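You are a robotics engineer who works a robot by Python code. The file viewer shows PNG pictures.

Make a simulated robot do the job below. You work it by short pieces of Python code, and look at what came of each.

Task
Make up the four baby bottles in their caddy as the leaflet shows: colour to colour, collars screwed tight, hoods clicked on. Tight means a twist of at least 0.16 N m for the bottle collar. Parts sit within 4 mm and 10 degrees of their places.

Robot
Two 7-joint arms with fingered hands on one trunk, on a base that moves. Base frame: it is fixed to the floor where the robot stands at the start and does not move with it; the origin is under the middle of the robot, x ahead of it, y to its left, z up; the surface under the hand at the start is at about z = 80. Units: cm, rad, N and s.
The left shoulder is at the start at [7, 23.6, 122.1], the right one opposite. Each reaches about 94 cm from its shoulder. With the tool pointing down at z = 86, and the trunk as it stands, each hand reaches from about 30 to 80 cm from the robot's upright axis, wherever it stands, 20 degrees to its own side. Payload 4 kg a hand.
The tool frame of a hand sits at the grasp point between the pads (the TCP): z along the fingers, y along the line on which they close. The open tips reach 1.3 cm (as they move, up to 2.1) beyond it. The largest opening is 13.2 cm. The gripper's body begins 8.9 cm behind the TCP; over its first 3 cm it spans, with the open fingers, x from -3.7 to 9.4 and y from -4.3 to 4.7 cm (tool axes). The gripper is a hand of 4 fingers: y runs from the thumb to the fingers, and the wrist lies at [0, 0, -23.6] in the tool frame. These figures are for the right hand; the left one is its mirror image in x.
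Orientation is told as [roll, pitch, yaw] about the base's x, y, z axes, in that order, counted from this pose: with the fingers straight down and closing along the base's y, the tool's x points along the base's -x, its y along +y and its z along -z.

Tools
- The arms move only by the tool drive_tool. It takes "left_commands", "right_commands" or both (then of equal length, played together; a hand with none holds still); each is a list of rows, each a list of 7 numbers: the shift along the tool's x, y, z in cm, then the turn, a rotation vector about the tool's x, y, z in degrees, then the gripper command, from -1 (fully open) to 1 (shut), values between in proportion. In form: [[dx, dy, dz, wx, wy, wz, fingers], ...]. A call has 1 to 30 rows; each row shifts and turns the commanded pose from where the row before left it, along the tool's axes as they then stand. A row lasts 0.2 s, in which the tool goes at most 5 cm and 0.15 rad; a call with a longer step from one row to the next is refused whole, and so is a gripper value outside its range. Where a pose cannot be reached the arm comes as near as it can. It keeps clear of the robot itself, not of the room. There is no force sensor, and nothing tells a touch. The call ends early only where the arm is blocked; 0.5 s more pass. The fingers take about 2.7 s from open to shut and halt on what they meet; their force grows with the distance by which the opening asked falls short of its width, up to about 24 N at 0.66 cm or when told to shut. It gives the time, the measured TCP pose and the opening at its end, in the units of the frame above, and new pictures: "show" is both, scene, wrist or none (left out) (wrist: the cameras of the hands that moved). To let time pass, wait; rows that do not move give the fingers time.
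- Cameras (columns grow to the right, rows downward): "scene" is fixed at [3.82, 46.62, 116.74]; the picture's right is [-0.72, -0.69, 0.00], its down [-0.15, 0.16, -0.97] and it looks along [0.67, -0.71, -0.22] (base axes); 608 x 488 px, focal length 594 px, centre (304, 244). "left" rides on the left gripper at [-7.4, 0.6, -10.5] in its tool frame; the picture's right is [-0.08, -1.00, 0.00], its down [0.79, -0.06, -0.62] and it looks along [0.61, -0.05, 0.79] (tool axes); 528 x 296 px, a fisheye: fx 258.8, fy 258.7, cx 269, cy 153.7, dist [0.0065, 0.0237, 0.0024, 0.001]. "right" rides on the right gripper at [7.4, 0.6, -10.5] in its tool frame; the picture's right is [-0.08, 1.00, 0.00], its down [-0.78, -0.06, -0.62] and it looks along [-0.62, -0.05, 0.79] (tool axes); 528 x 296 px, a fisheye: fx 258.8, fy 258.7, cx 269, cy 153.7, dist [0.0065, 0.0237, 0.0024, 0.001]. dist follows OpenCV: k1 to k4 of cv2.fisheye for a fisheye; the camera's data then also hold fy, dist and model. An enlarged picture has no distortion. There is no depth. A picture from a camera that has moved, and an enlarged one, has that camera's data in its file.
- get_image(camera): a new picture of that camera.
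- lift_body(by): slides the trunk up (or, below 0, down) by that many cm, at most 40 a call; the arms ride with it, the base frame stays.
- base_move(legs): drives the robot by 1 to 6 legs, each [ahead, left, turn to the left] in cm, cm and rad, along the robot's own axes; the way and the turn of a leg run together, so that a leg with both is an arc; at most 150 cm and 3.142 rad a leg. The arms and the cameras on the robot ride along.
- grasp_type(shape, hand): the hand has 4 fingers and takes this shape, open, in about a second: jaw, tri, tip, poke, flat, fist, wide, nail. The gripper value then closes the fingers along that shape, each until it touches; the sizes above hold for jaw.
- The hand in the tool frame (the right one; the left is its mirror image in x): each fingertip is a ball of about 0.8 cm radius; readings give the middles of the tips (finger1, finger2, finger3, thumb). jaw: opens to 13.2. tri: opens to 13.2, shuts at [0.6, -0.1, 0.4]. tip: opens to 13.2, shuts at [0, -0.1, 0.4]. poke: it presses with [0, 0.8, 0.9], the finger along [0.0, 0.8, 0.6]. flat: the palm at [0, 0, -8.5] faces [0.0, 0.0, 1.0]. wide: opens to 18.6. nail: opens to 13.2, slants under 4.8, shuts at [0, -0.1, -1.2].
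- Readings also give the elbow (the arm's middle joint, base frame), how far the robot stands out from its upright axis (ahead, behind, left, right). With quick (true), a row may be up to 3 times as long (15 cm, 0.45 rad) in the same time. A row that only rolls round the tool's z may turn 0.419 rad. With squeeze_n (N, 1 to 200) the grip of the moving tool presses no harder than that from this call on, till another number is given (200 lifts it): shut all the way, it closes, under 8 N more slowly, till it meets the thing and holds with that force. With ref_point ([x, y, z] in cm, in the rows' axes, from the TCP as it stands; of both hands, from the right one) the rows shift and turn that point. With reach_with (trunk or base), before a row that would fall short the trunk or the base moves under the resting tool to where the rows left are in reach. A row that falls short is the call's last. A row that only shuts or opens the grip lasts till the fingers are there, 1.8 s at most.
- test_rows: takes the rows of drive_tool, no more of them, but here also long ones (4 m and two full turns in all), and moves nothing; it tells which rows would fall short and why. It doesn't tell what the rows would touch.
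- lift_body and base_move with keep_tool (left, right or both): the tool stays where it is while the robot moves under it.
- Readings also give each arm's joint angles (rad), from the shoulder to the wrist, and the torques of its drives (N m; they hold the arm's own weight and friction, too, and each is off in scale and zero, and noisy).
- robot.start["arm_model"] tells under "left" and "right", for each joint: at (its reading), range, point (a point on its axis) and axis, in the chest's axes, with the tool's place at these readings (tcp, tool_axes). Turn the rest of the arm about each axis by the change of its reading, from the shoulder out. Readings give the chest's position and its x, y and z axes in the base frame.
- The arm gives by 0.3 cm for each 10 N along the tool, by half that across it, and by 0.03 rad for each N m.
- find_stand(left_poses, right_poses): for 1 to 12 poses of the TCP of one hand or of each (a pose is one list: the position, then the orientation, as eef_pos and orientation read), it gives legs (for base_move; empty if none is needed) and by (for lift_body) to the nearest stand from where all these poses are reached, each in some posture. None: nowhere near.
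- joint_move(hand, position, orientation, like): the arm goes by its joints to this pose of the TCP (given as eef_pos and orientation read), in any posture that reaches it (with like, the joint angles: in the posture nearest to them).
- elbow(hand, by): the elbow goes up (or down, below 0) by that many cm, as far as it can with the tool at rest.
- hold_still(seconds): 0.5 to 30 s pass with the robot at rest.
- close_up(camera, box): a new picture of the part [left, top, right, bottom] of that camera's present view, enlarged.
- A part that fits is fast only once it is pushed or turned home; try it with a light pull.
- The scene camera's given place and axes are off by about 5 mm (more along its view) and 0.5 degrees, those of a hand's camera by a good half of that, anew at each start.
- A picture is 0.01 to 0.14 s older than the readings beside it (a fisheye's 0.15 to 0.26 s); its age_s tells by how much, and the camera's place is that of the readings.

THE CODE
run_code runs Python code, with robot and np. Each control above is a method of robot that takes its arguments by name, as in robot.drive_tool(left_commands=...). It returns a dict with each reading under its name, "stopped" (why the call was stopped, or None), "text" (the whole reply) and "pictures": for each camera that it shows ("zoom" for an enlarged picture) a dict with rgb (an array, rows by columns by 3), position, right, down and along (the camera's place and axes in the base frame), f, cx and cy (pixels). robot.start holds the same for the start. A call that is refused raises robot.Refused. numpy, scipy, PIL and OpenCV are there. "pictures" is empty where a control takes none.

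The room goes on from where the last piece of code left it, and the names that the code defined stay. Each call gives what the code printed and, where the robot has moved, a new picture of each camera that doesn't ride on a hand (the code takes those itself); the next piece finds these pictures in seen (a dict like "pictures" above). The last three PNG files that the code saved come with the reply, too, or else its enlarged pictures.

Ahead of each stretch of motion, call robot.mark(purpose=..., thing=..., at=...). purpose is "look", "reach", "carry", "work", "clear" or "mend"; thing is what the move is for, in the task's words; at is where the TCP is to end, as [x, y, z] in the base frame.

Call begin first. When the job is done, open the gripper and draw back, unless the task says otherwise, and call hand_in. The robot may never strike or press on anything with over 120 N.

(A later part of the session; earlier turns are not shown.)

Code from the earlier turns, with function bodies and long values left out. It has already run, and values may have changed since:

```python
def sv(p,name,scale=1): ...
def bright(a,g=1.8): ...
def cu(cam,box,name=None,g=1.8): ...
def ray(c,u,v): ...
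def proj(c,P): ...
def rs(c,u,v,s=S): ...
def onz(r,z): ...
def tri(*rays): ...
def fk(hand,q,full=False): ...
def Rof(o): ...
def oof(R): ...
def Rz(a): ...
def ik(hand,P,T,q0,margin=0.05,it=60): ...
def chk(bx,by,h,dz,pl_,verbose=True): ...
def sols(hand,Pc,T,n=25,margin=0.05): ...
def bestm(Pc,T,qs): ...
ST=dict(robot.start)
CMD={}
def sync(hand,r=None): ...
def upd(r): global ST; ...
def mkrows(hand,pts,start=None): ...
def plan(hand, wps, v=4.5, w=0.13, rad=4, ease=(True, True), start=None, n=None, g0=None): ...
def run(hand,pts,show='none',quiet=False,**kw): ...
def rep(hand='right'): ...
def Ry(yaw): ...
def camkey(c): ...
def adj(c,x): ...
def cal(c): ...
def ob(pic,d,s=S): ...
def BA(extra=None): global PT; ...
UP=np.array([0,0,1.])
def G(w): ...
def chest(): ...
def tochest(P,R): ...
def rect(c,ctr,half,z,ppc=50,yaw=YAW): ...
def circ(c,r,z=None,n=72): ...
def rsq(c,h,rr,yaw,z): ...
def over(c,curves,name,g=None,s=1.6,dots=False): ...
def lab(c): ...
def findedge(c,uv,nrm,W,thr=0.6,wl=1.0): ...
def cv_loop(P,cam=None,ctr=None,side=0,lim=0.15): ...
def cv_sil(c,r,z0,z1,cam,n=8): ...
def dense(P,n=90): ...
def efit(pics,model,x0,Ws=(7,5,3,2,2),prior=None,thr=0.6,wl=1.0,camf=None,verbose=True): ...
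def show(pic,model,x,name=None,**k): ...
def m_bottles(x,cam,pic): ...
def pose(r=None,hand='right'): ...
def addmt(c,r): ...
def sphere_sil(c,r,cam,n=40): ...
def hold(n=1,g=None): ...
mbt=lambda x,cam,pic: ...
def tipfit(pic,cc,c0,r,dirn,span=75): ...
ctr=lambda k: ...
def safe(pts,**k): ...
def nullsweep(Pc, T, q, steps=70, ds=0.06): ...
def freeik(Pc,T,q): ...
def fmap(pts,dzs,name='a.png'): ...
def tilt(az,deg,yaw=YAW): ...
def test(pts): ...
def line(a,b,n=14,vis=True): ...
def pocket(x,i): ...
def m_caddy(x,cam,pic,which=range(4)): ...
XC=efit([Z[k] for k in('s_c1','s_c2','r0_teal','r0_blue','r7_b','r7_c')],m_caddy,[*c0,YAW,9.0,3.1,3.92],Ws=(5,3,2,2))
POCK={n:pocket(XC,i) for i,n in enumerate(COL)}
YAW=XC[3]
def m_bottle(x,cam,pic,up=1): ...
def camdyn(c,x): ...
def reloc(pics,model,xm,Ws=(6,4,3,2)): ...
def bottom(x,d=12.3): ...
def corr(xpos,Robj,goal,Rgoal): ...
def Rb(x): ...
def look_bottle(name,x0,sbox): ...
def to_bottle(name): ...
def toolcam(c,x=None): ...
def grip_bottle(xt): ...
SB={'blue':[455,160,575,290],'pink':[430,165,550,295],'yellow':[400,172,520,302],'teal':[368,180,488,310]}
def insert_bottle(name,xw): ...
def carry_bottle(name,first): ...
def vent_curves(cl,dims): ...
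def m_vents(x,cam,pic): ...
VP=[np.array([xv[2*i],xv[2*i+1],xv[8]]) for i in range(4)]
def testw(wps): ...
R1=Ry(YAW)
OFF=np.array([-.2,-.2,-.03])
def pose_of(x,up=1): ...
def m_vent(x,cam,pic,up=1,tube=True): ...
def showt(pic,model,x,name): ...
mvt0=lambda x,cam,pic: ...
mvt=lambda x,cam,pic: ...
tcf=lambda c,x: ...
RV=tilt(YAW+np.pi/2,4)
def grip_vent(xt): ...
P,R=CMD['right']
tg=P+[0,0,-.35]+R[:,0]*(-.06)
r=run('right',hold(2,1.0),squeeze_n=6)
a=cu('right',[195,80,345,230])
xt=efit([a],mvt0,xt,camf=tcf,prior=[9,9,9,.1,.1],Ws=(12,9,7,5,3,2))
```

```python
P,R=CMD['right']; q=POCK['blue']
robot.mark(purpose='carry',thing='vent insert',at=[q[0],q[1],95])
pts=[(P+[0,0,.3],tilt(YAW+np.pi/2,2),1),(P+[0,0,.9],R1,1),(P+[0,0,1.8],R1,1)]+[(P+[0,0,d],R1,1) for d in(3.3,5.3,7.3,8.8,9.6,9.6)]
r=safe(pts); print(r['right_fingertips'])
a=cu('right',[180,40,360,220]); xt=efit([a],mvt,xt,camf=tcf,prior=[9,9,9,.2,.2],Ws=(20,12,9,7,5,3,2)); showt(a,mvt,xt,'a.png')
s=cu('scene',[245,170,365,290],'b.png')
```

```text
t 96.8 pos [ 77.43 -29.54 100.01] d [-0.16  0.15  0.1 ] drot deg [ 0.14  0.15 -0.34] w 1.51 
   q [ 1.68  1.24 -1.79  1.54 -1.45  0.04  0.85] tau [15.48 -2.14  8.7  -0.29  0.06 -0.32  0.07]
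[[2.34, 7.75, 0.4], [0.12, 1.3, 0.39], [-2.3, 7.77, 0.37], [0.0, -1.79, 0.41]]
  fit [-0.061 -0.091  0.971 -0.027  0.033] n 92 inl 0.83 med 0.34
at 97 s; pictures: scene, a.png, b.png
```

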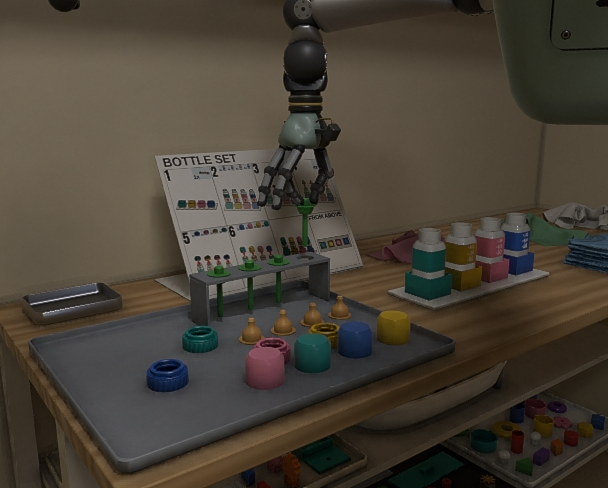

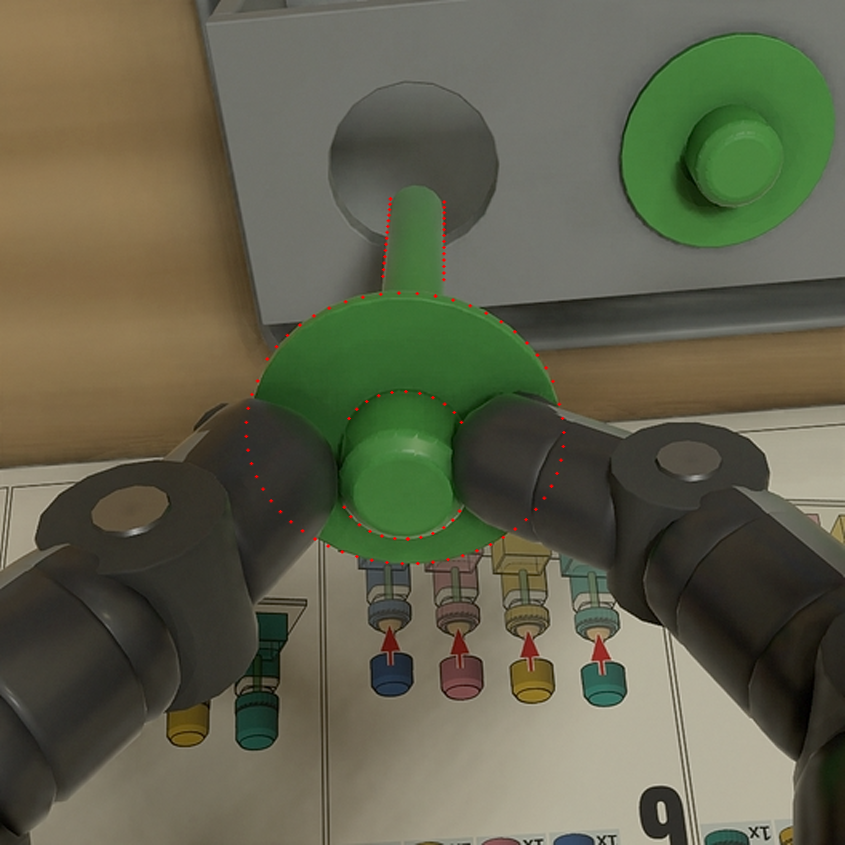

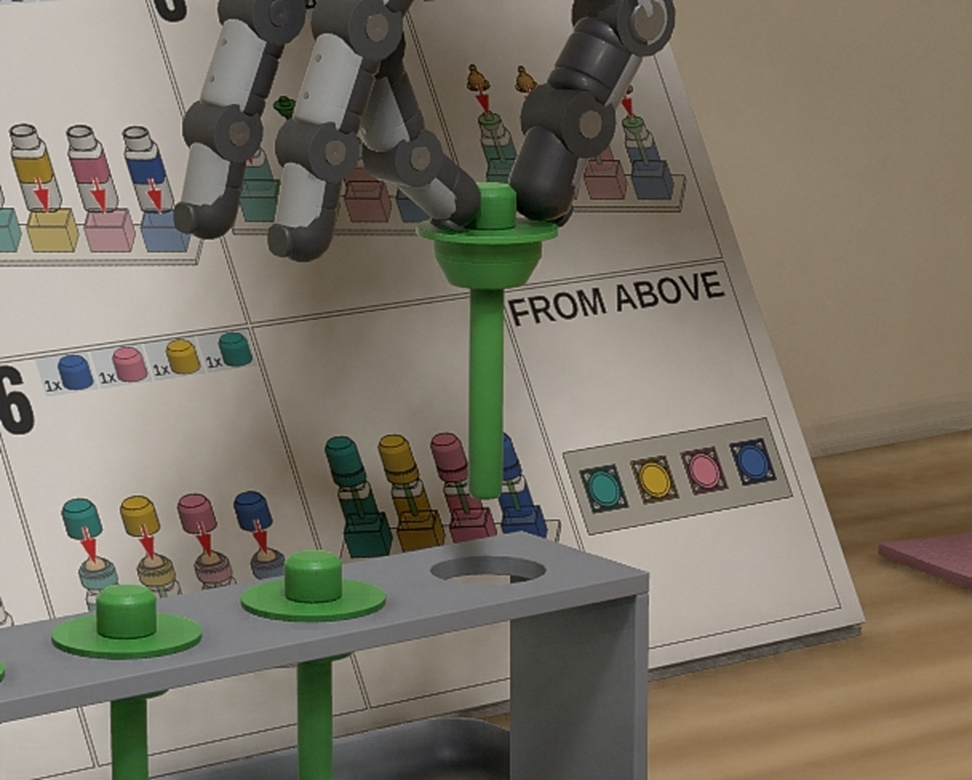

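```python
def look_vent(name,x0,d=2.6):
    a=cu('right',[160,0,400,240]); c=cu('right',[310,0,528,130]) if name!='teal' else cu('right',[20,0,238,130]); b=SB[name]; s=cu('scene',[b[0]+10,b[1]+10,b[2]-10,b[1]+110]); addmt(a,ST)
    reloc([a,c],m_caddy,XC)
    xb_=efit([a,s],m_bottle,[*(POCK[name]+[0,0,8.37]),YAW,0,0],Ws=(5,3,2,2),prior=[1,1,1,1,.003,.003])
    x=efit([a,s],m_vent,x0,Ws=(12,9,7,5,3,2,2),prior=[9,9,9,.2,.2])
    print('mouth',xb_[:3],'part-mouth',x[:3]-xb_[:3],'tilt',np.degrees(x[3:]))
    both=lambda _,cam,pic:m_bottle(xb_,cam,pic)+m_vent(x,cam,pic)
    show(s,both,x,'a.png');show(a,both,x,'b.png'); return x,xb_
def t2w(xt):
    P,R=CMD['right']; Rw=R@pose_of(xt,-1); tl=np.cross(UP,Rw[:,2]); return np.r_[P+R@xt[:3],tl[:2]]
def carry_vent(name,start=[],tl=None):
    P,R=CMD['right']; q=POCK[name]; tl=R1 if tl is None else tl
    wps=start+[([74,-35,103],tl,1),([68.5,-43,104],tl,1)]
    if name!='teal': wps+=[([q[0]+3,q[1]+4,104],R1,1)]
    wps+=[([q[0],q[1],104],R1,1)]
    pts=plan('right',wps,v=4,rad=3)
    e=np.array([q[0]-.05,q[1]-.05,97.6]); pts+=plan('right',[(e,R1,1)],v=2.2,start=pts[-1][:2],ease=(True,True))
    robot.mark(purpose='carry',thing='vent insert',at=[q[0],q[1],95])
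    r=safe(pts+[pts[-1]]); print(r['right_fingertips'])
    a=cu('right',[180,40,360,220]); x=efit([a],mvt0,[-.06,-.09,.97,-.02,.02],camf=tcf,prior=[9,9,9,.2,.2],Ws=(20,12,9,7,5,3,2))
    return look_vent(name,t2w(x))
xw,xm=carry_vent('blue',tl=tilt(np.radians(70),8))
```

```text
right hand would fall short: row 4, 5, 6, 7, 8, 9, 10, 11, 12, 13, 14, 15, 16 (row 4: joint 5 at its end (1 is at the shoulder); short by 2.2 cm and 0.0 rad; another posture of the arm reaches the last pose; with reach_with the robot looks for a place from which the rows are in reach)
right fingertips at the last pose, as now bent (base frame): [[57.1, -66.2, 97.3], [58.3, -73.0, 97.3], [61.6, -66.9, 97.3], [57.8, -76.0, 97.3]]
Traceback (most recent call last):
  File "code55", line 23, in <module>
    xw,xm=carry_vent('blue',tl=tilt(np.radians(70),8))
          ~~~~~~~~~~^^^^^^^^^^^^^^^^^^^^^^^^^^^^^^^^^^
  File "code55", line 20, in carry_vent
    r=safe(pts+[pts[-1]]); print(r['right_fingertips'])
  File "code30", line 9, in safe
    if 'every row is in reach' not in t: print(t); raise Exception('not in reach')
                                                   ^^^^^^^^^^^^^^^^^^^^^^^^^^^^^^^
Exception: not in reach
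at 97 s; pictures: scene
```

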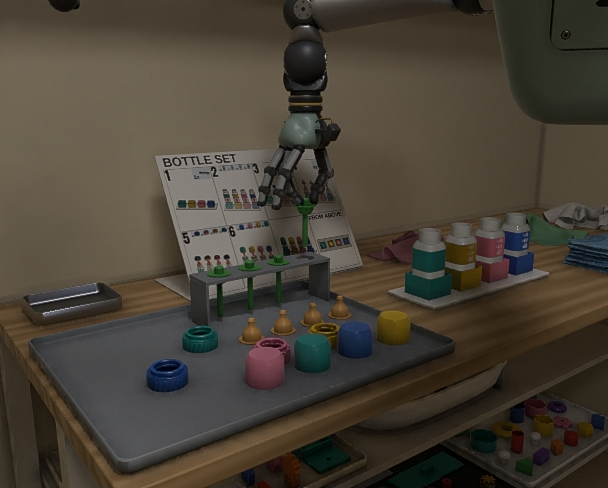

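```python
def carry_vent(name,start=[],pre=[]):
    P,R=CMD['right']; q=POCK[name]; tl=tilt(np.radians(70),12)
    wps=start+[([74.5,-35,100],tl,1),([71,-44,101.5],tl,1)]
    if name!='teal': wps+=[([q[0]+5,q[1]+3,104],R1,1)]
    else: wps+=[([q[0]+4,q[1]+1,104],tilt(np.radians(70),4),1)]
    wps+=[([q[0],q[1],103.8],R1,1)]
    pts=pre+plan('right',wps,v=4,rad=3,start=pre[-1][:2] if pre else None,ease=(not pre,True))
    e=np.array([q[0]-.05,q[1]-.05,97.6]); pts+=plan('right',[(e,R1,1)],v=2.2,start=pts[-1][:2],ease=(True,True))
    robot.mark(purpose='carry',thing='vent insert',at=[q[0],q[1],95])
    r=safe(pts+[pts[-1]]); print(r['right_fingertips'])
    a=cu('right',[180,40,360,220]); x=efit([a],mvt0,[-.06,-.09,.97,-.02,.02],camf=tcf,prior=[9,9,9,.2,.2],Ws=(20,12,9,7,5,3,2))
    return look_vent(name,t2w(x))
xw,xm=carry_vent('blue')
```

```text
t 101.7 pos [ 58.06 -74.17  97.68] d [-0.18  0.12  0.08] drot deg [ 0.1   0.27 -0.06] w 1.37 
   q [ 0.66  1.78 -1.39  0.91 -1.07  0.56 -0.16] tau [ 1.73 19.2   4.72 -4.38  0.05 -0.29  0.02]
[[2.31, 8.98, -0.25], [0.01, 1.18, 0.43], [-2.18, 8.99, -0.25], [-0.01, -1.54, 0.24]]
  fit [-0.13  -0.093  1.022 -0.054  0.045] n 62 inl 0.94 med 0.33
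  fit [-0.035 -0.074 -0.008  0.    -0.001  0.   ] n 264 inl 0.92 med 0.27
  fit [ 58.245 -74.125  93.577  -0.16   -0.001  -0.003] n 326 inl 0.90 med 0.25
  fit [ 58.33  -74.142  96.407   0.046   0.005] n 183 inl 0.87 med 0.29
mouth [ 58.24 -74.13  93.58] part-mouth [ 0.09 -0.02  2.83] tilt [2.63 0.27]
at 102 s; pictures: scene, a.png, b.png
```

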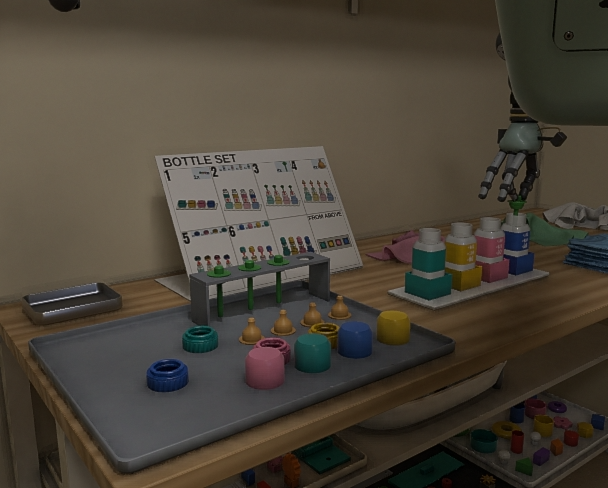

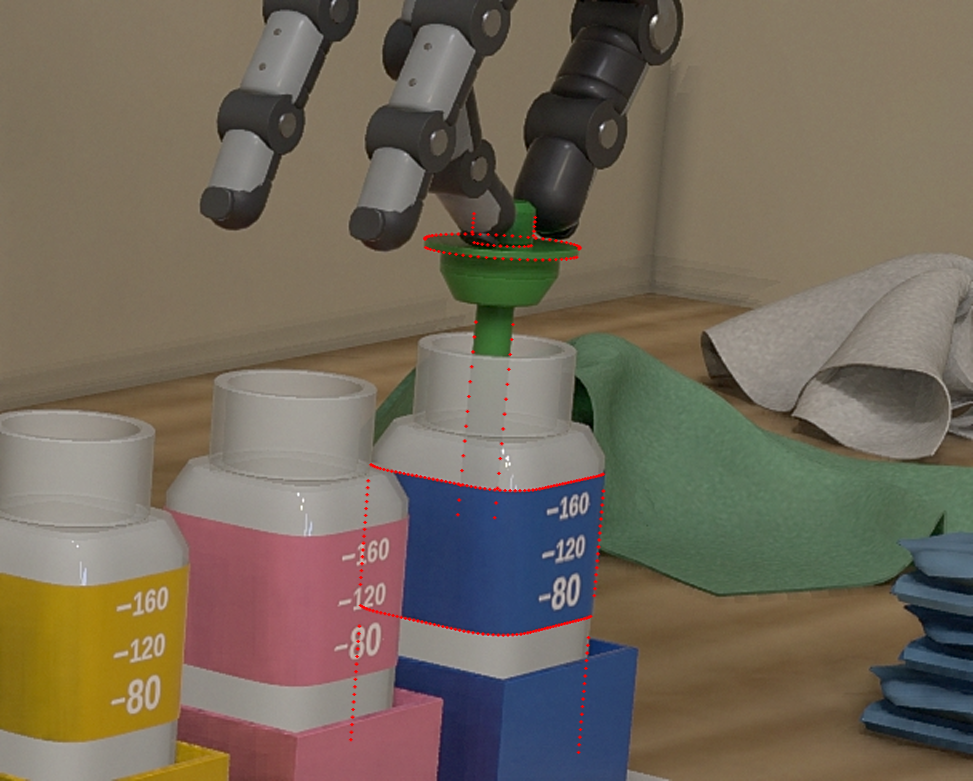

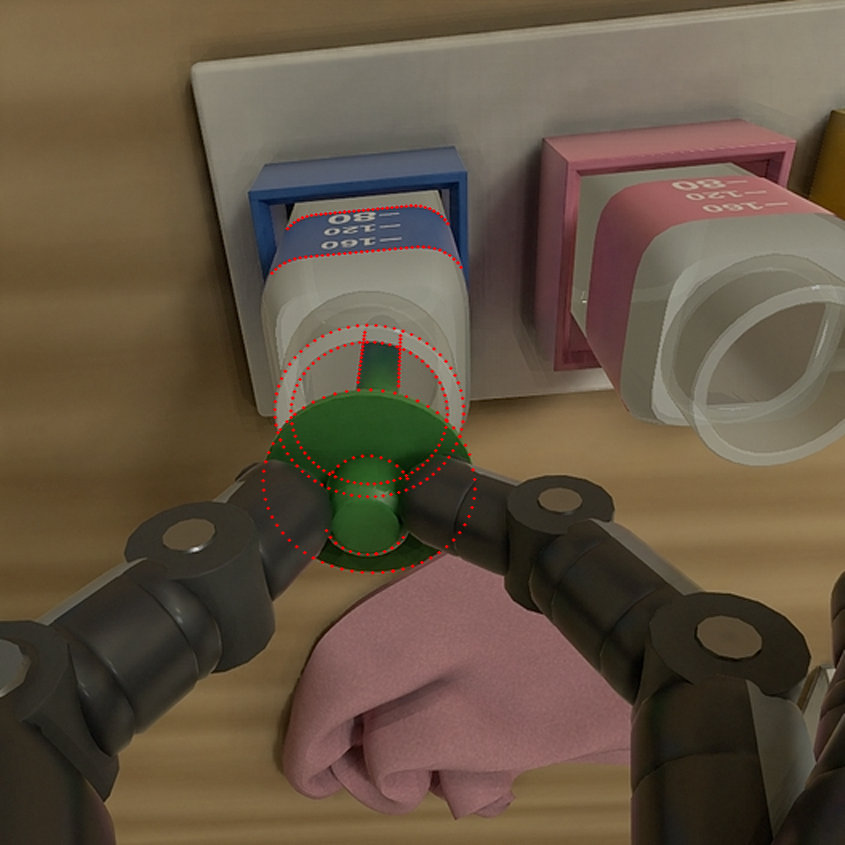

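```python
MOUTH={'blue':xm[:3].copy()}
def set_vent(name,xw,xm):
    P,R=CMD['right']; d=xm[:3]+[0,0,.27]-xw[:3]; Pe=P+d; dz=d[2]; Ph=np.r_[Pe[:2],P[2]]
    run('right',[(Ph+[0,0,dz*u],R,1) for u in(.25,.6,.87,1,1)])
    robot.mark(purpose='clear',thing='vent insert',at=list(Pe+[0,0,3]))
    run('right',[(Pe+[0,0,.1],R,G(2.1)),(Pe+[0,0,.3],R,G(2.6))],quiet=True)
def to_vent(i):
    P,R=CMD['right']; v=VP[i]; g=G(2.6); tl=tilt(np.radians(70),10)
    wps=[(P+[0,0,3],R,g)]+([([68,-44,97.5],tl,g)] if P[1]<-52 else [])+[([74.5,-33,96],tl,g)]+([(v+OFF+[-1,-3,5],R1,g)] if i<2 else [])+[(v+OFF+[0,0,3.0],R1,g)]
    robot.mark(purpose='reach',thing='vent insert',at=list(v+[0,0,1.1]))
    pts=plan('right',wps,v=4.2,rad=3); r=safe(pts+[pts[-1]]); print(r['right_fingertips'])
    a=cu('right',[195,80,345,230]); P,R=CMD['right']
    xt=efit([a],mvt0,[0,0,3.0,0,0],camf=tcf,prior=[9,9,9,1e-3,1e-3],Ws=(20,14,9,7,5,3,2)); showt(a,mvt0,xt,'a.png')
    print('vent by hand cam',P+R@xt[:3],'map',v); return xt
set_vent('blue',xw,xm)
xt=to_vent(2)
s=cu('scene',[410,195,550,300],'b.png')
```

```text
t 102.9 pos [ 57.8  -74.19  95.04] d [-0.35  0.08 -0.  ] drot deg [ 0.1   0.27 -0.17] w 1.37 
   q [ 0.68  1.76 -1.48  0.91 -0.98  0.57 -0.12] tau [ 2.51 19.28  3.87 -4.29  0.16 -0.29  0.15]
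t 107.9 pos [ 78.32 -23.7   92.18] d [-0.1   0.01 -0.04] drot deg [ 0.05 -0.07 -0.23] w 2.6 
   q [ 1.29  1.1  -1.48  1.46 -1.4  -0.11  0.89] tau [17.48  3.96  8.2   1.05  0.3  -0.28  0.03]
[[2.34, 10.09, -1.02], [0.05, 2.02, 0.51], [-2.27, 10.16, -1.19], [0.05, -2.16, 0.4]]
  fit [-0.115 -0.106  2.923 -0.    -0.   ] n 77 inl 0.90 med 0.27
vent by hand cam [ 78.52 -23.84  89.3 ] map [ 78.62 -23.51  89.25]
at 108 s; pictures: scene, a.png, b.png
```

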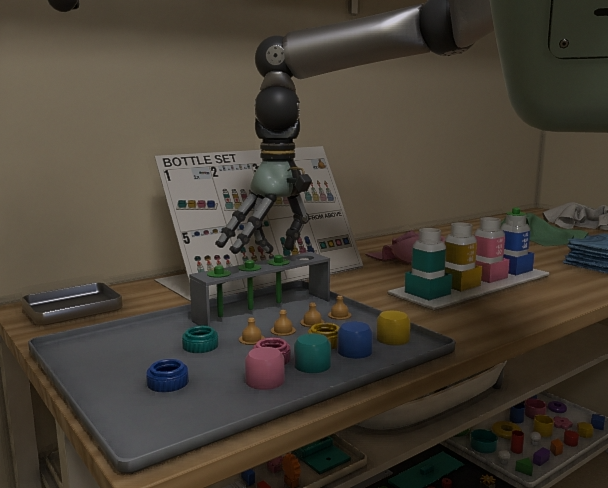

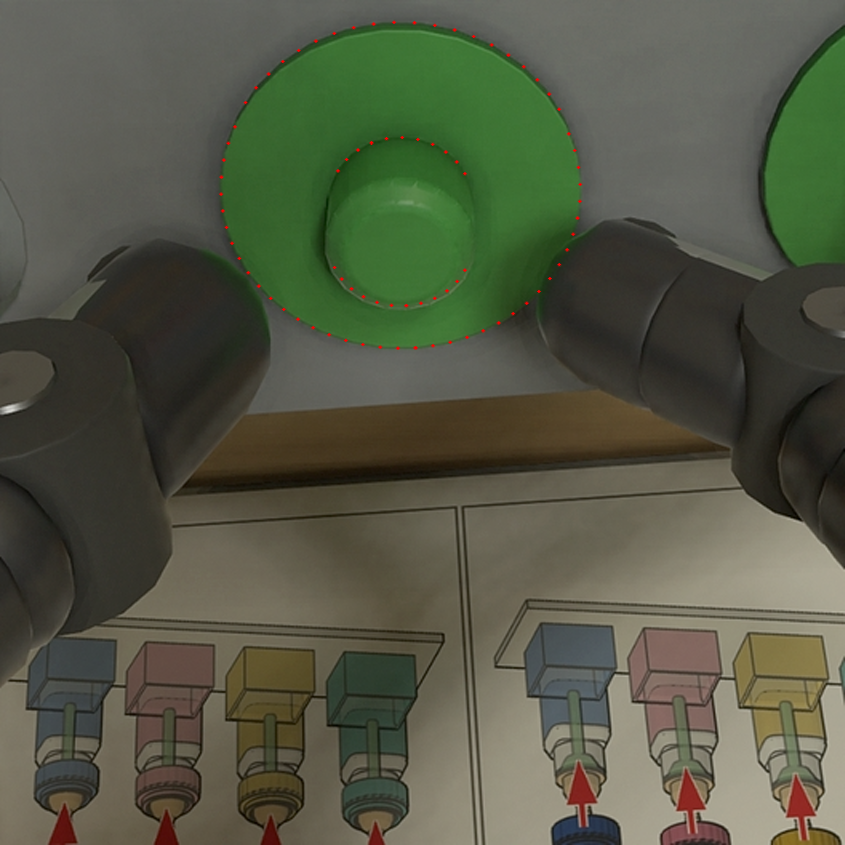

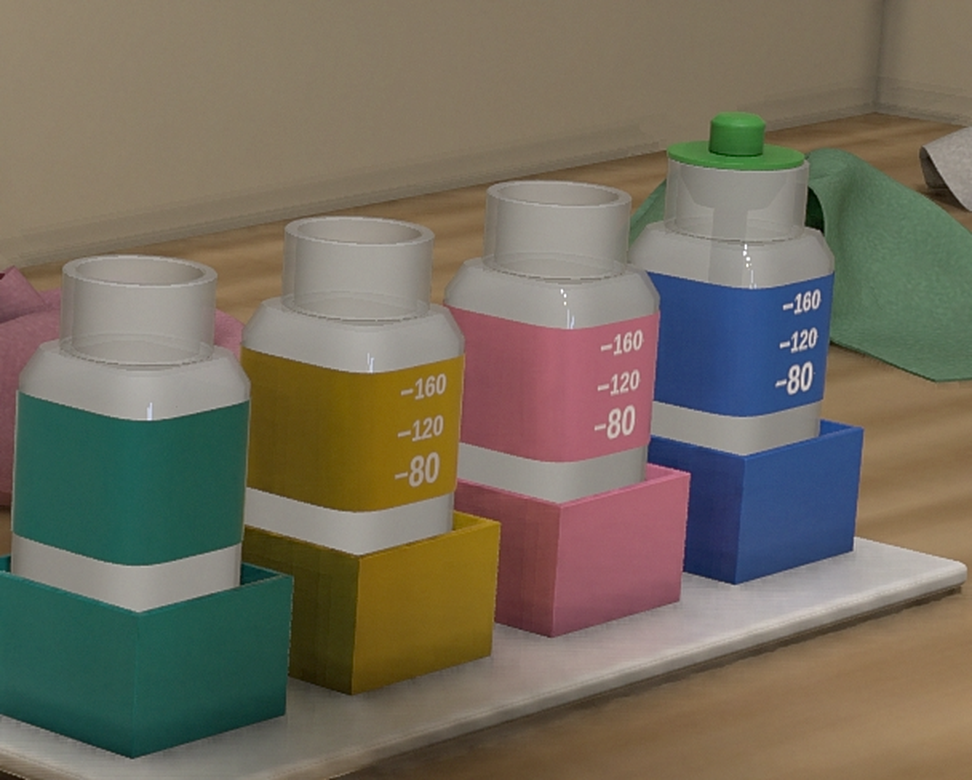

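```python
def grip_vent(xt):
    P,R=CMD['right']; fl=P+R@xt[:3]; tg=fl-R1@[0,-.08,1.1]
    r=run('right',[((P+tg)/2,R1,G(2.25)),(tg+[0,0,.25],R1,G(2.25)),(tg,R1,G(2.25)),(tg,R1,G(2.25)),(tg,R1,1),(tg,R1,1)],squeeze_n=6); print(r['right_fingertips'])
    a=cu('right',[195,80,345,230])
    x=efit([a],mvt0,[0,-.08,1.15,0,0],camf=tcf,prior=[9,9,9,.1,.1],Ws=(12,9,7,5,3,2)); showt(a,mvt0,x,'a.png'); return x
xt=grip_vent(xt)
s=cu('scene',[232,215,322,290],'b.png')
```

```text
t 109.8 pos [ 78.36 -23.59  90.4 ] d [-0.17  0.17  0.  ] drot deg [ 0.06 -0.01 -0.11] w 1.29 
   q [ 1.29  1.08 -1.53  1.43 -1.34 -0.1   0.88] tau [16.96  2.52  7.46  0.44  0.33 -0.29  0.14]
[[2.34, 9.63, -0.68], [-0.01, 1.19, 0.57], [-2.25, 9.85, -0.97], [-0.01, -1.71, 0.31]]
  fit [-0.059 -0.255  1.238 -0.    -0.006] n 65 inl 0.85 med 0.30
at 110 s; pictures: scene, a.png, b.png
```

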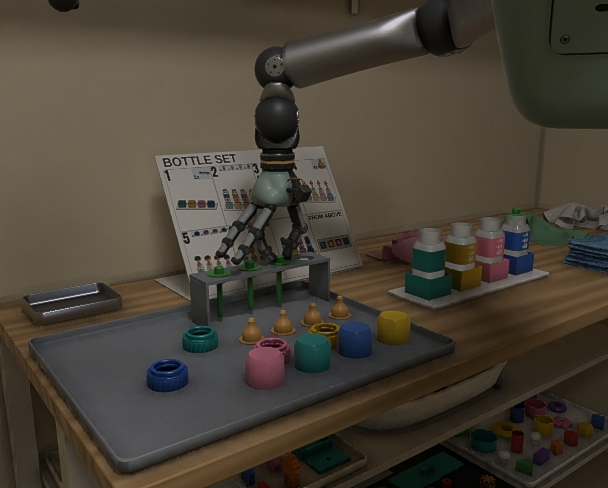

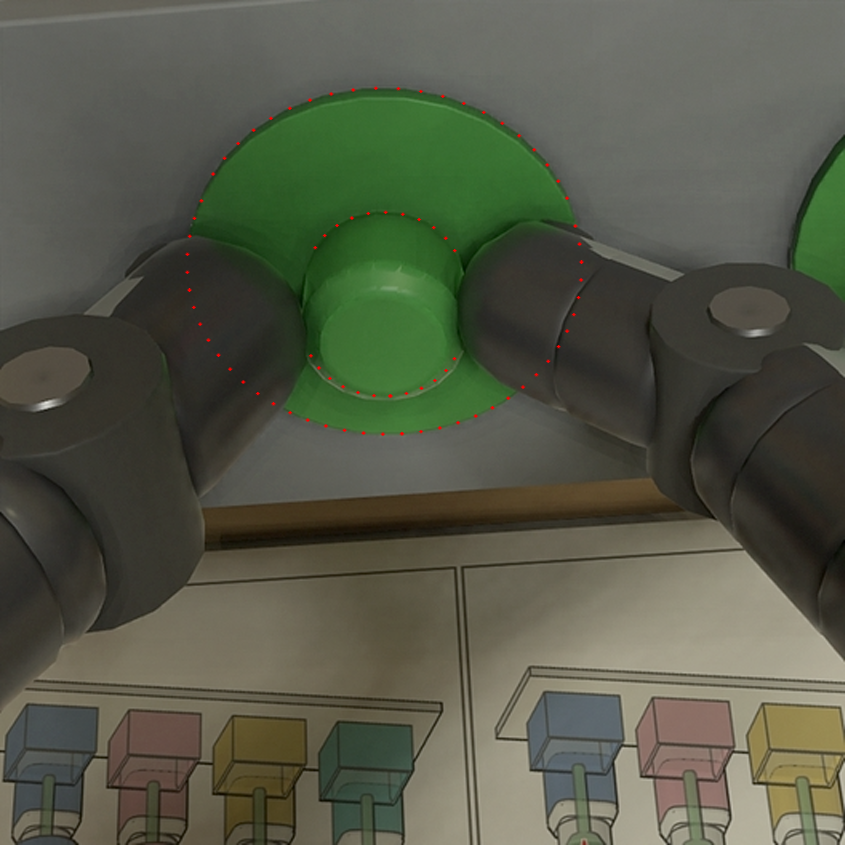

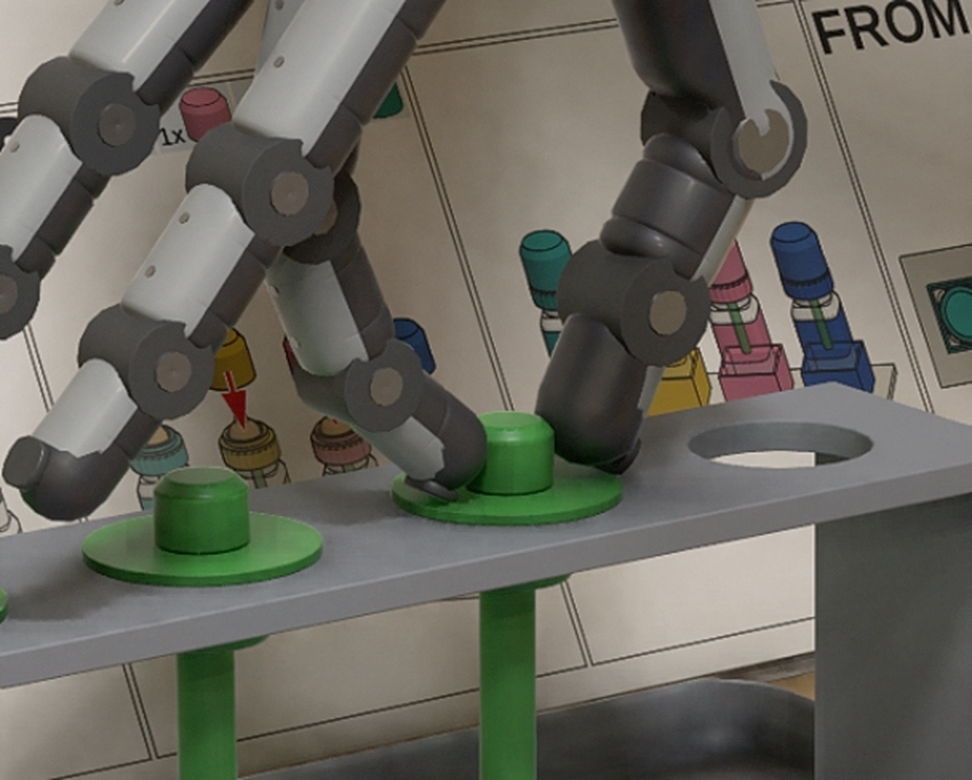

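```python
def lift_vent(name):
    P,R=CMD['right']; q=POCK[name]
    robot.mark(purpose='carry',thing='vent insert',at=[q[0],q[1],95])
    r=safe([(P+[0,0,d],R1,1) for d in(.4,1.2,2.8,5,7.3,8.8,9.6)]); print(r['right_fingertips'])
    a=cu('right',[180,40,360,220]); x=efit([a],mvt,[0,-.15,1.15,0,0],camf=tcf,prior=[9,9,9,.2,.2],Ws=(25,18,12,9,7,5,3,2)); showt(a,mvt,x,'a.png')
    assert x[2]<1.4 and abs(x[3:]).max()<.1 and r['right_width']>1.0, 'grip doubtful'
    return x
xt=lift_vent('pink')
xw,xm=carry_vent('pink')
```

```text
t 111.7 pos [ 78.61 -23.85 100.01] d [ 0.08 -0.09  0.01] drot deg [ 0.06 -0.01 -0.23] w 1.29 
   q [ 1.71  1.12 -1.84  1.54 -1.42  0.07  0.97] tau [17.47 -3.06  8.56 -0.51  0.11 -0.18  0.08]
[[2.34, 9.33, -0.38], [-0.01, 1.19, 0.57], [-2.32, 8.99, -0.32], [-0.01, -1.71, 0.31]]
  fit [-0.04  -0.173  1.087 -0.018  0.025] n 93 inl 0.83 med 0.31
t 116.3 pos [ 59.48 -65.23  97.64] d [-0.2   0.18  0.04] drot deg [ 0.16 -0.08 -0.11] w 1.29 
   q [ 0.81  1.92 -1.39  1.36 -1.07  0.35  0.1 ] tau [ 1.72 15.69  6.41 -2.76  0.21 -0.33  0.11]
[[2.33, 9.11, -0.4], [-0.01, 1.19, 0.57], [-2.32, 8.99, -0.32], [-0.01, -1.71, 0.31]]
  fit [-0.045 -0.169  1.091 -0.02   0.028] n 66 inl 0.88 med 0.41
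  fit [ 0.1    0.093  0.037 -0.001  0.001 -0.001] n 275 inl 0.89 med 0.25
  fit [ 59.622 -65.274  93.577  -0.181  -0.002  -0.004] n 320 inl 0.91 med 0.24
  fit [ 59.757 -65.219  96.405   0.027  -0.003] n 176 inl 0.91 med 0.29
mouth [ 59.62 -65.27  93.58] part-mouth [0.13 0.06 2.83] tilt [ 1.57 -0.2 ]
at 116 s; pictures: scene, a.png, b.png
```

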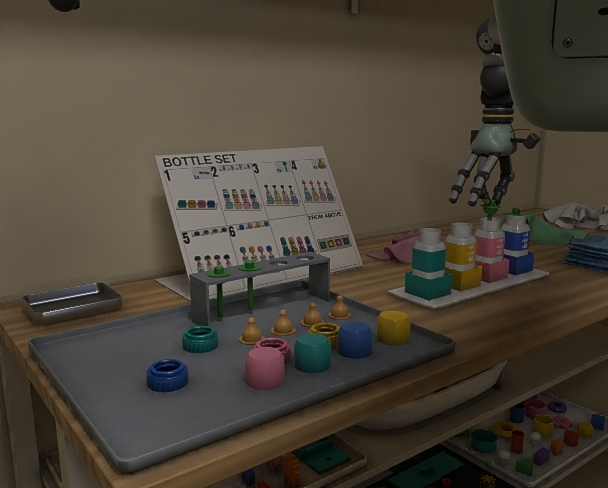

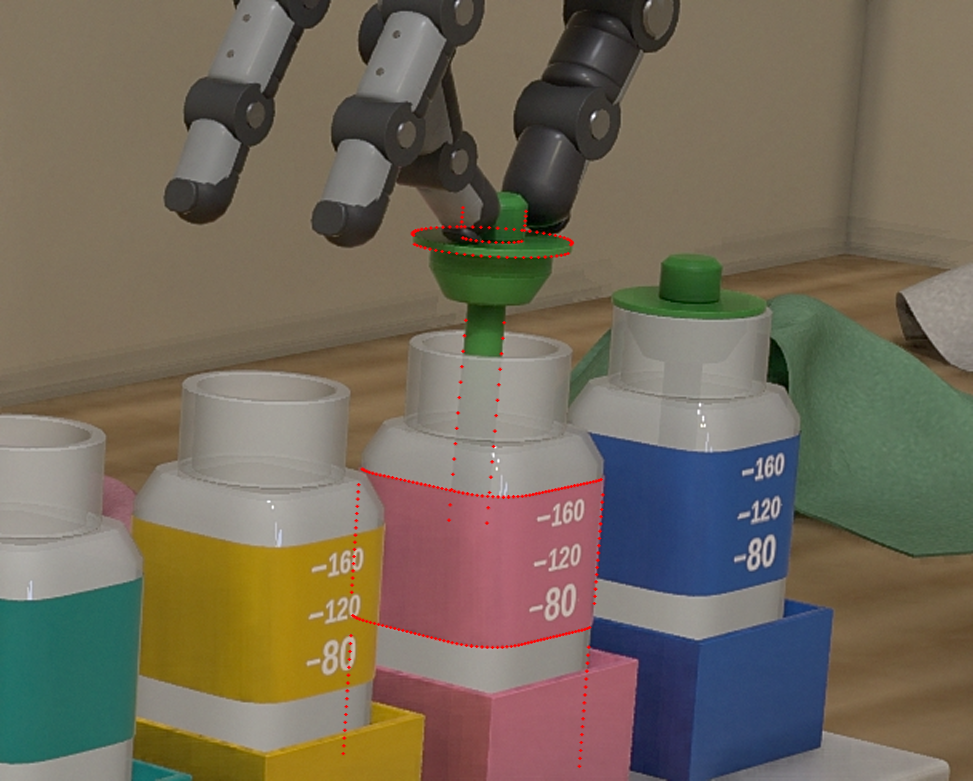

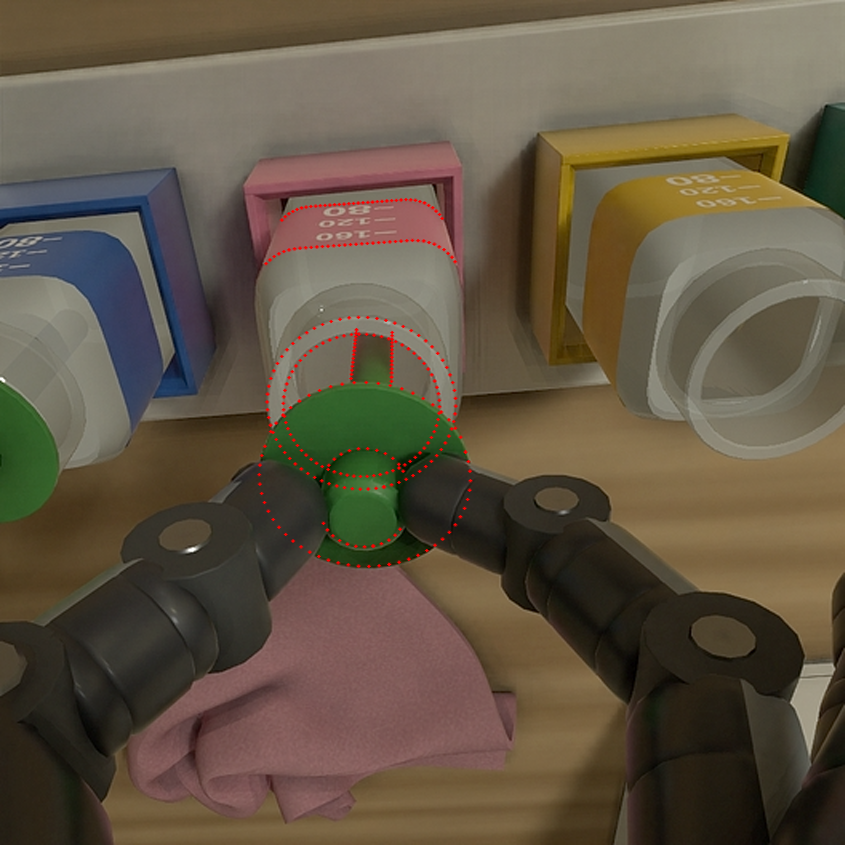

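```python
MOUTH['pink']=xm[:3].copy()
set_vent('pink',xw,xm)
xt=to_vent(1)
assert abs(xt[:2]).max()<.5 and abs(xt[2]-3)<.4
xt=grip_vent(xt)
s=cu('scene',[410,195,550,300],'b.png')
```

```text
t 117.6 pos [ 59.44 -65.4   95.01] d [-0.1   0.06 -0.03] drot deg [ 0.16 -0.08 -0.11] w 1.29 
   q [ 0.81  1.89 -1.46  1.34 -1.    0.35  0.12] tau [ 2.57 15.73  6.21 -2.65  0.03 -0.36  0.12]
t 123.6 pos [ 79.36 -17.91  92.23] d [-0.01 -0.13  0.01] drot deg [ 0.12  0.04 -0.17] w 2.6 
   q [ 1.41  0.96 -1.64  1.41 -1.35 -0.06  0.99] tau [19.3   2.19  8.05  0.6   0.24 -0.18  0.05]
[[2.28, 10.27, -1.19], [0.0, 2.13, 0.56], [-2.28, 10.22, -1.18], [0.05, -2.35, 0.3]]
  fit [-0.122 -0.083  2.974 -0.    -0.   ] n 78 inl 0.85 med 0.29
vent by hand cam [ 79.48 -17.88  89.25] map [ 79.57 -17.58  89.25]
t 126.0 pos [ 79.43 -17.81  90.52] d [-0.06 -0.    0.17] drot deg [ 0.02  0.11 -0.34] w 1.22 
   q [ 1.38  0.94 -1.65  1.38 -1.31 -0.07  0.98] tau [18.94  1.8   7.17  0.56  0.11 -0.28  0.08]
[[2.27, 8.95, -0.19], [0.01, 1.22, 0.52], [-2.27, 9.05, -0.33], [0.01, -1.71, 0.33]]
  fit [ 0.094 -0.157  0.994 -0.001  0.03 ] n 63 inl 0.76 med 0.40
at 126 s; pictures: scene, a.png, b.png
```

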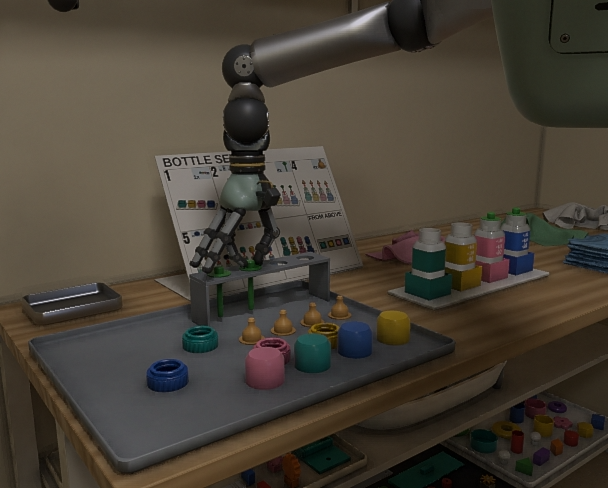

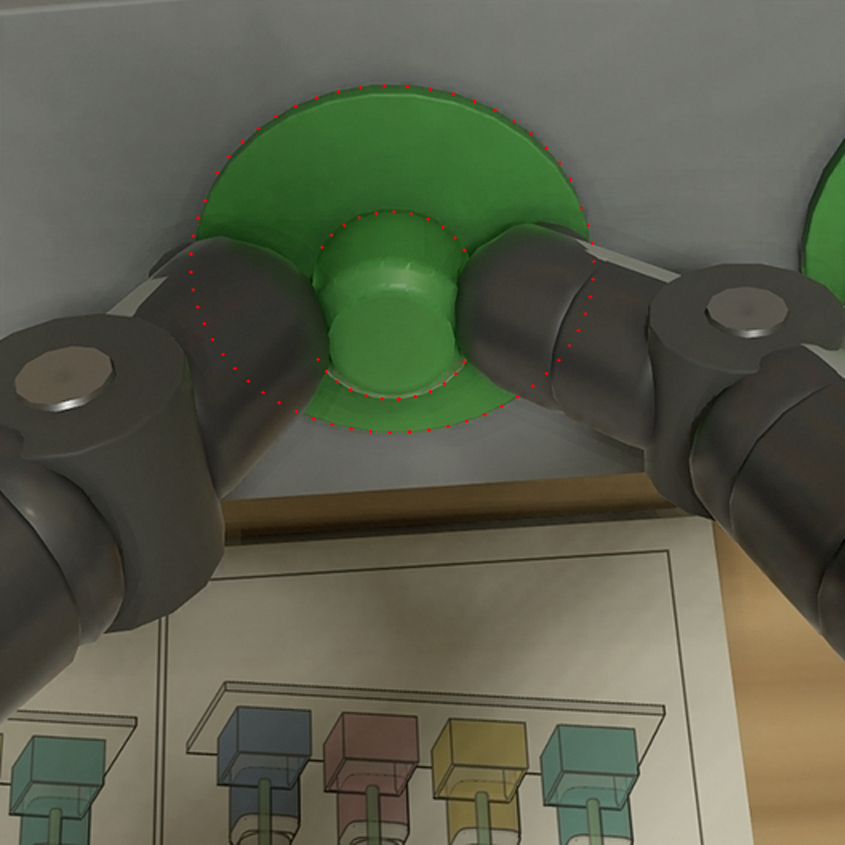

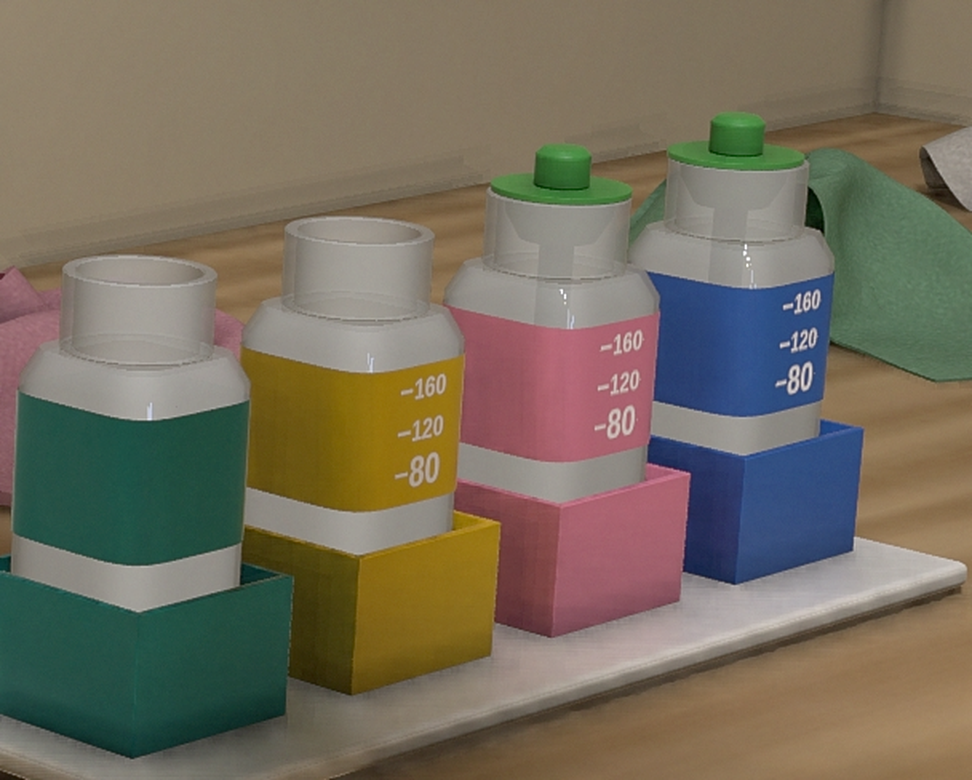

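```python
xt=lift_vent('yellow')
xw,xm=carry_vent('yellow')
```

```text
t 127.8 pos [ 79.52 -17.81  99.99] d [ 0.03 -0.    0.04] drot deg [ 0.13  0.09 -0.34] w 1.33 
   q [ 1.77  0.97 -1.96  1.52 -1.35  0.12  1.09] tau [19.08 -2.97  8.24 -1.12  0.11 -0.21  0.07]
[[2.27, 8.98, -0.36], [0.01, 1.22, 0.52], [-2.26, 9.24, -0.41], [0.01, -1.71, 0.33]]
  fit [ 0.028 -0.16   1.07  -0.03   0.025] n 93 inl 0.89 med 0.34
t 132.6 pos [ 61.   -56.63  97.47] d [-0.12 -0.1  -0.13] drot deg [ 0.    0.   -0.23] w 1.33 
   q [ 0.76  1.94 -1.28  1.65 -1.06  0.23  0.36] tau [ 3.36 15.3   6.75 -1.61  0.19 -0.35  0.13]
[[2.27, 8.98, -0.36], [0.01, 1.22, 0.52], [-2.35, 9.13, -0.35], [0.01, -1.71, 0.33]]
  fit [ 0.043 -0.159  1.034 -0.038  0.029] n 63 inl 0.83 med 0.32
  fit [ 0.002  0.037  0.12  -0.001  0.    -0.001] n 206 inl 0.90 med 0.28
  fit [ 61.115 -56.389  93.563  -0.17   -0.001  -0.004] n 327 inl 0.89 med 0.26
  fit [ 61.186 -56.552  96.25    0.044  -0.01 ] n 183 inl 0.94 med 0.27
mouth [ 61.11 -56.39  93.56] part-mouth [ 0.07 -0.16  2.69] tilt [ 2.5  -0.59]
at 133 s; pictures: scene, a.png, b.png
```

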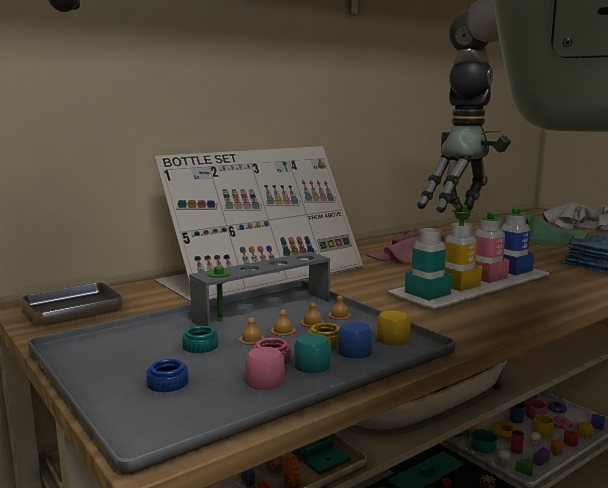

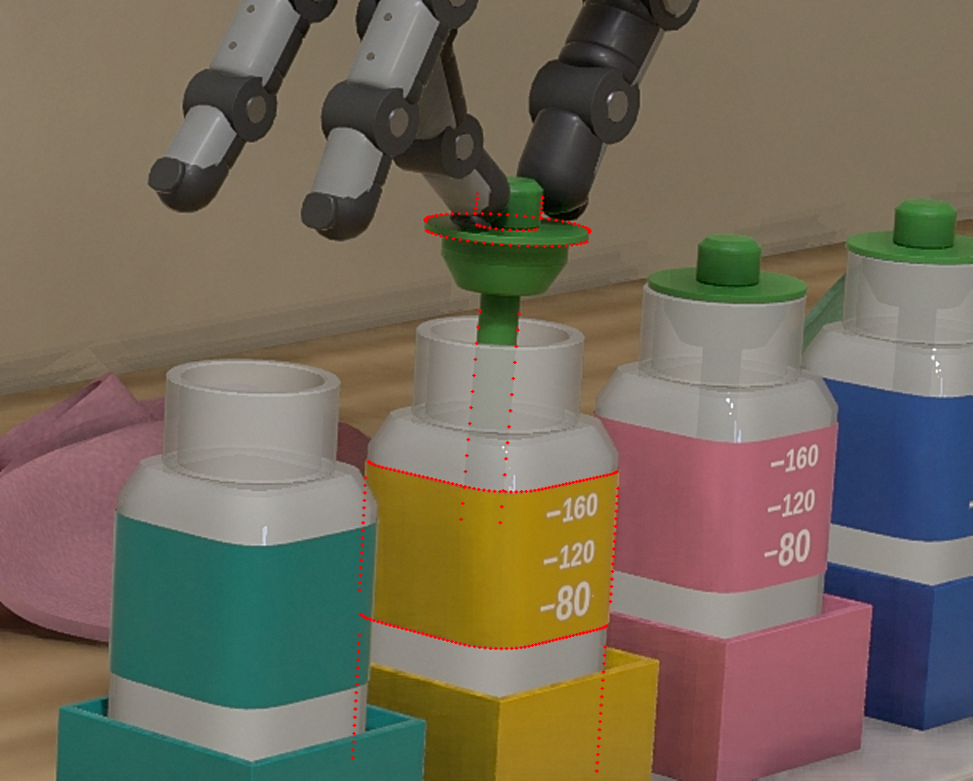

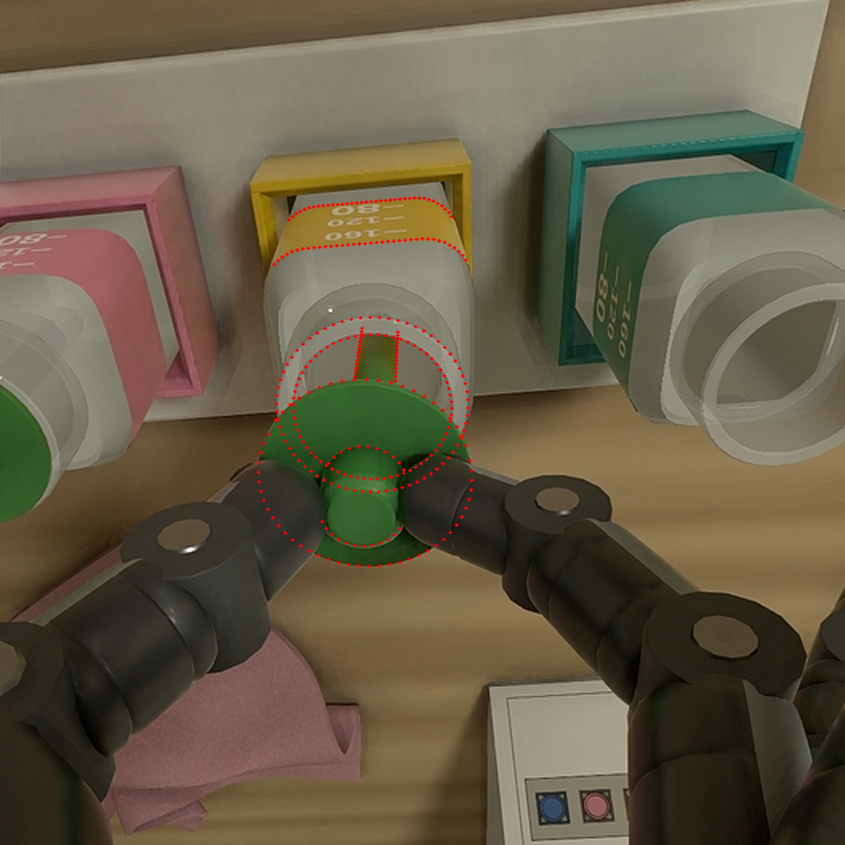

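```python
MOUTH['yellow']=xm[:3].copy()
set_vent('yellow',xw,xm)
xt=to_vent(0)
assert abs(xt[:2]).max()<.5 and abs(xt[2]-3)<.4
xt=grip_vent(xt)
assert xt[2]<1.33 and ST['right_width']>1.1
xt=lift_vent('teal')
xw,xm=carry_vent('teal')
```

```text
t 133.6 pos [ 60.96 -56.38  95.25] d [-0.09 -0.01  0.07] drot deg [ 0.    0.   -0.23] w 1.34 
   q [ 0.75  1.91 -1.33  1.64 -1.    0.21  0.37] tau [ 3.17 15.17  6.78 -2.03  0.23 -0.38  0.15]
t 139.1 pos [ 80.38 -11.86  92.3 ] d [0.05 0.   0.08] drot deg [ 0.11 -0.02 -0.34] w 2.54 
   q [ 1.52  0.81 -1.8   1.35 -1.29  0.02  1.1 ] tau [21.69 -0.22  8.07 -0.15  0.2  -0.21  0.04]
[[2.32, 10.13, -1.1], [0.08, 2.13, 0.49], [-2.38, 10.14, -0.97], [0.03, -2.31, 0.42]]
  fit [ 0.043 -0.091  3.059 -0.    -0.   ] n 79 inl 0.91 med 0.27
vent by hand cam [ 80.27 -11.94  89.16] map [ 80.53 -11.66  89.25]
t 141.2 pos [ 80.23 -11.93  90.44] d [-0.06 -0.07  0.18] drot deg [ 0.11 -0.02 -0.34] w 1.54 
   q [ 1.49  0.79 -1.83  1.33 -1.24  0.02  1.1 ] tau [20.53 -0.32  6.89 -0.29  0.22 -0.37  0.09]
[[2.31, 9.68, -0.86], [0.0, 1.34, 0.39], [-2.33, 9.76, -0.82], [0.02, -1.75, 0.37]]
  fit [-0.005 -0.068  0.996 -0.002  0.035] n 58 inl 0.83 med 0.39
t 143.2 pos [ 80.41 -11.78  99.76] d [ 0.12  0.08 -0.1 ] drot deg [ 0.11 -0.02 -0.34] w 1.61 
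   q [ 1.82  0.8  -2.07  1.47 -1.26  0.2   1.21] tau [21.19 -2.98  7.91 -1.68  0.23 -0.34  0.03]
[[2.28, 7.79, 0.3], [0.0, 1.34, 0.39], [-2.26, 8.2, 0.19], [-0.02, -1.63, 0.33]]
  fit [-0.101 -0.006  1.005 -0.038  0.019] n 93 inl 0.80 med 0.54
t 148.2 pos [ 62.56 -47.71  97.58] d [-0.   -0.06 -0.02] drot deg [ 0.11 -0.02 -0.34] w 0.02 
   q [ 0.79  1.87 -1.19  1.84 -1.14  0.1   0.58] tau [ 4.9  13.43  7.23 -0.64  0.17 -0.35  0.12]
[[2.3, 8.12, 0.32], [0.01, 0.6, 0.49], [-2.31, 8.8, 0.05], [-0.11, -0.75, 0.25]]
  fit [ 0.004 -0.149  0.926  0.074  0.007] n 12 inl 0.75 med 0.24
  fit [ 0.161  0.111  0.207 -0.001  0.001  0.001] n 247 inl 0.91 med 0.24
  fit [ 62.661 -47.495  93.56   -0.168   0.     -0.005] n 353 inl 0.91 med 0.25
  fit [ 62.553 -48.248  96.636   0.007   0.205] n 66 inl 0.71 med 0.64
mouth [ 62.66 -47.5   93.56] part-mouth [-0.11 -0.75  3.08] tilt [ 0.4  11.75]
at 148 s; pictures: scene, a.png, b.png
```

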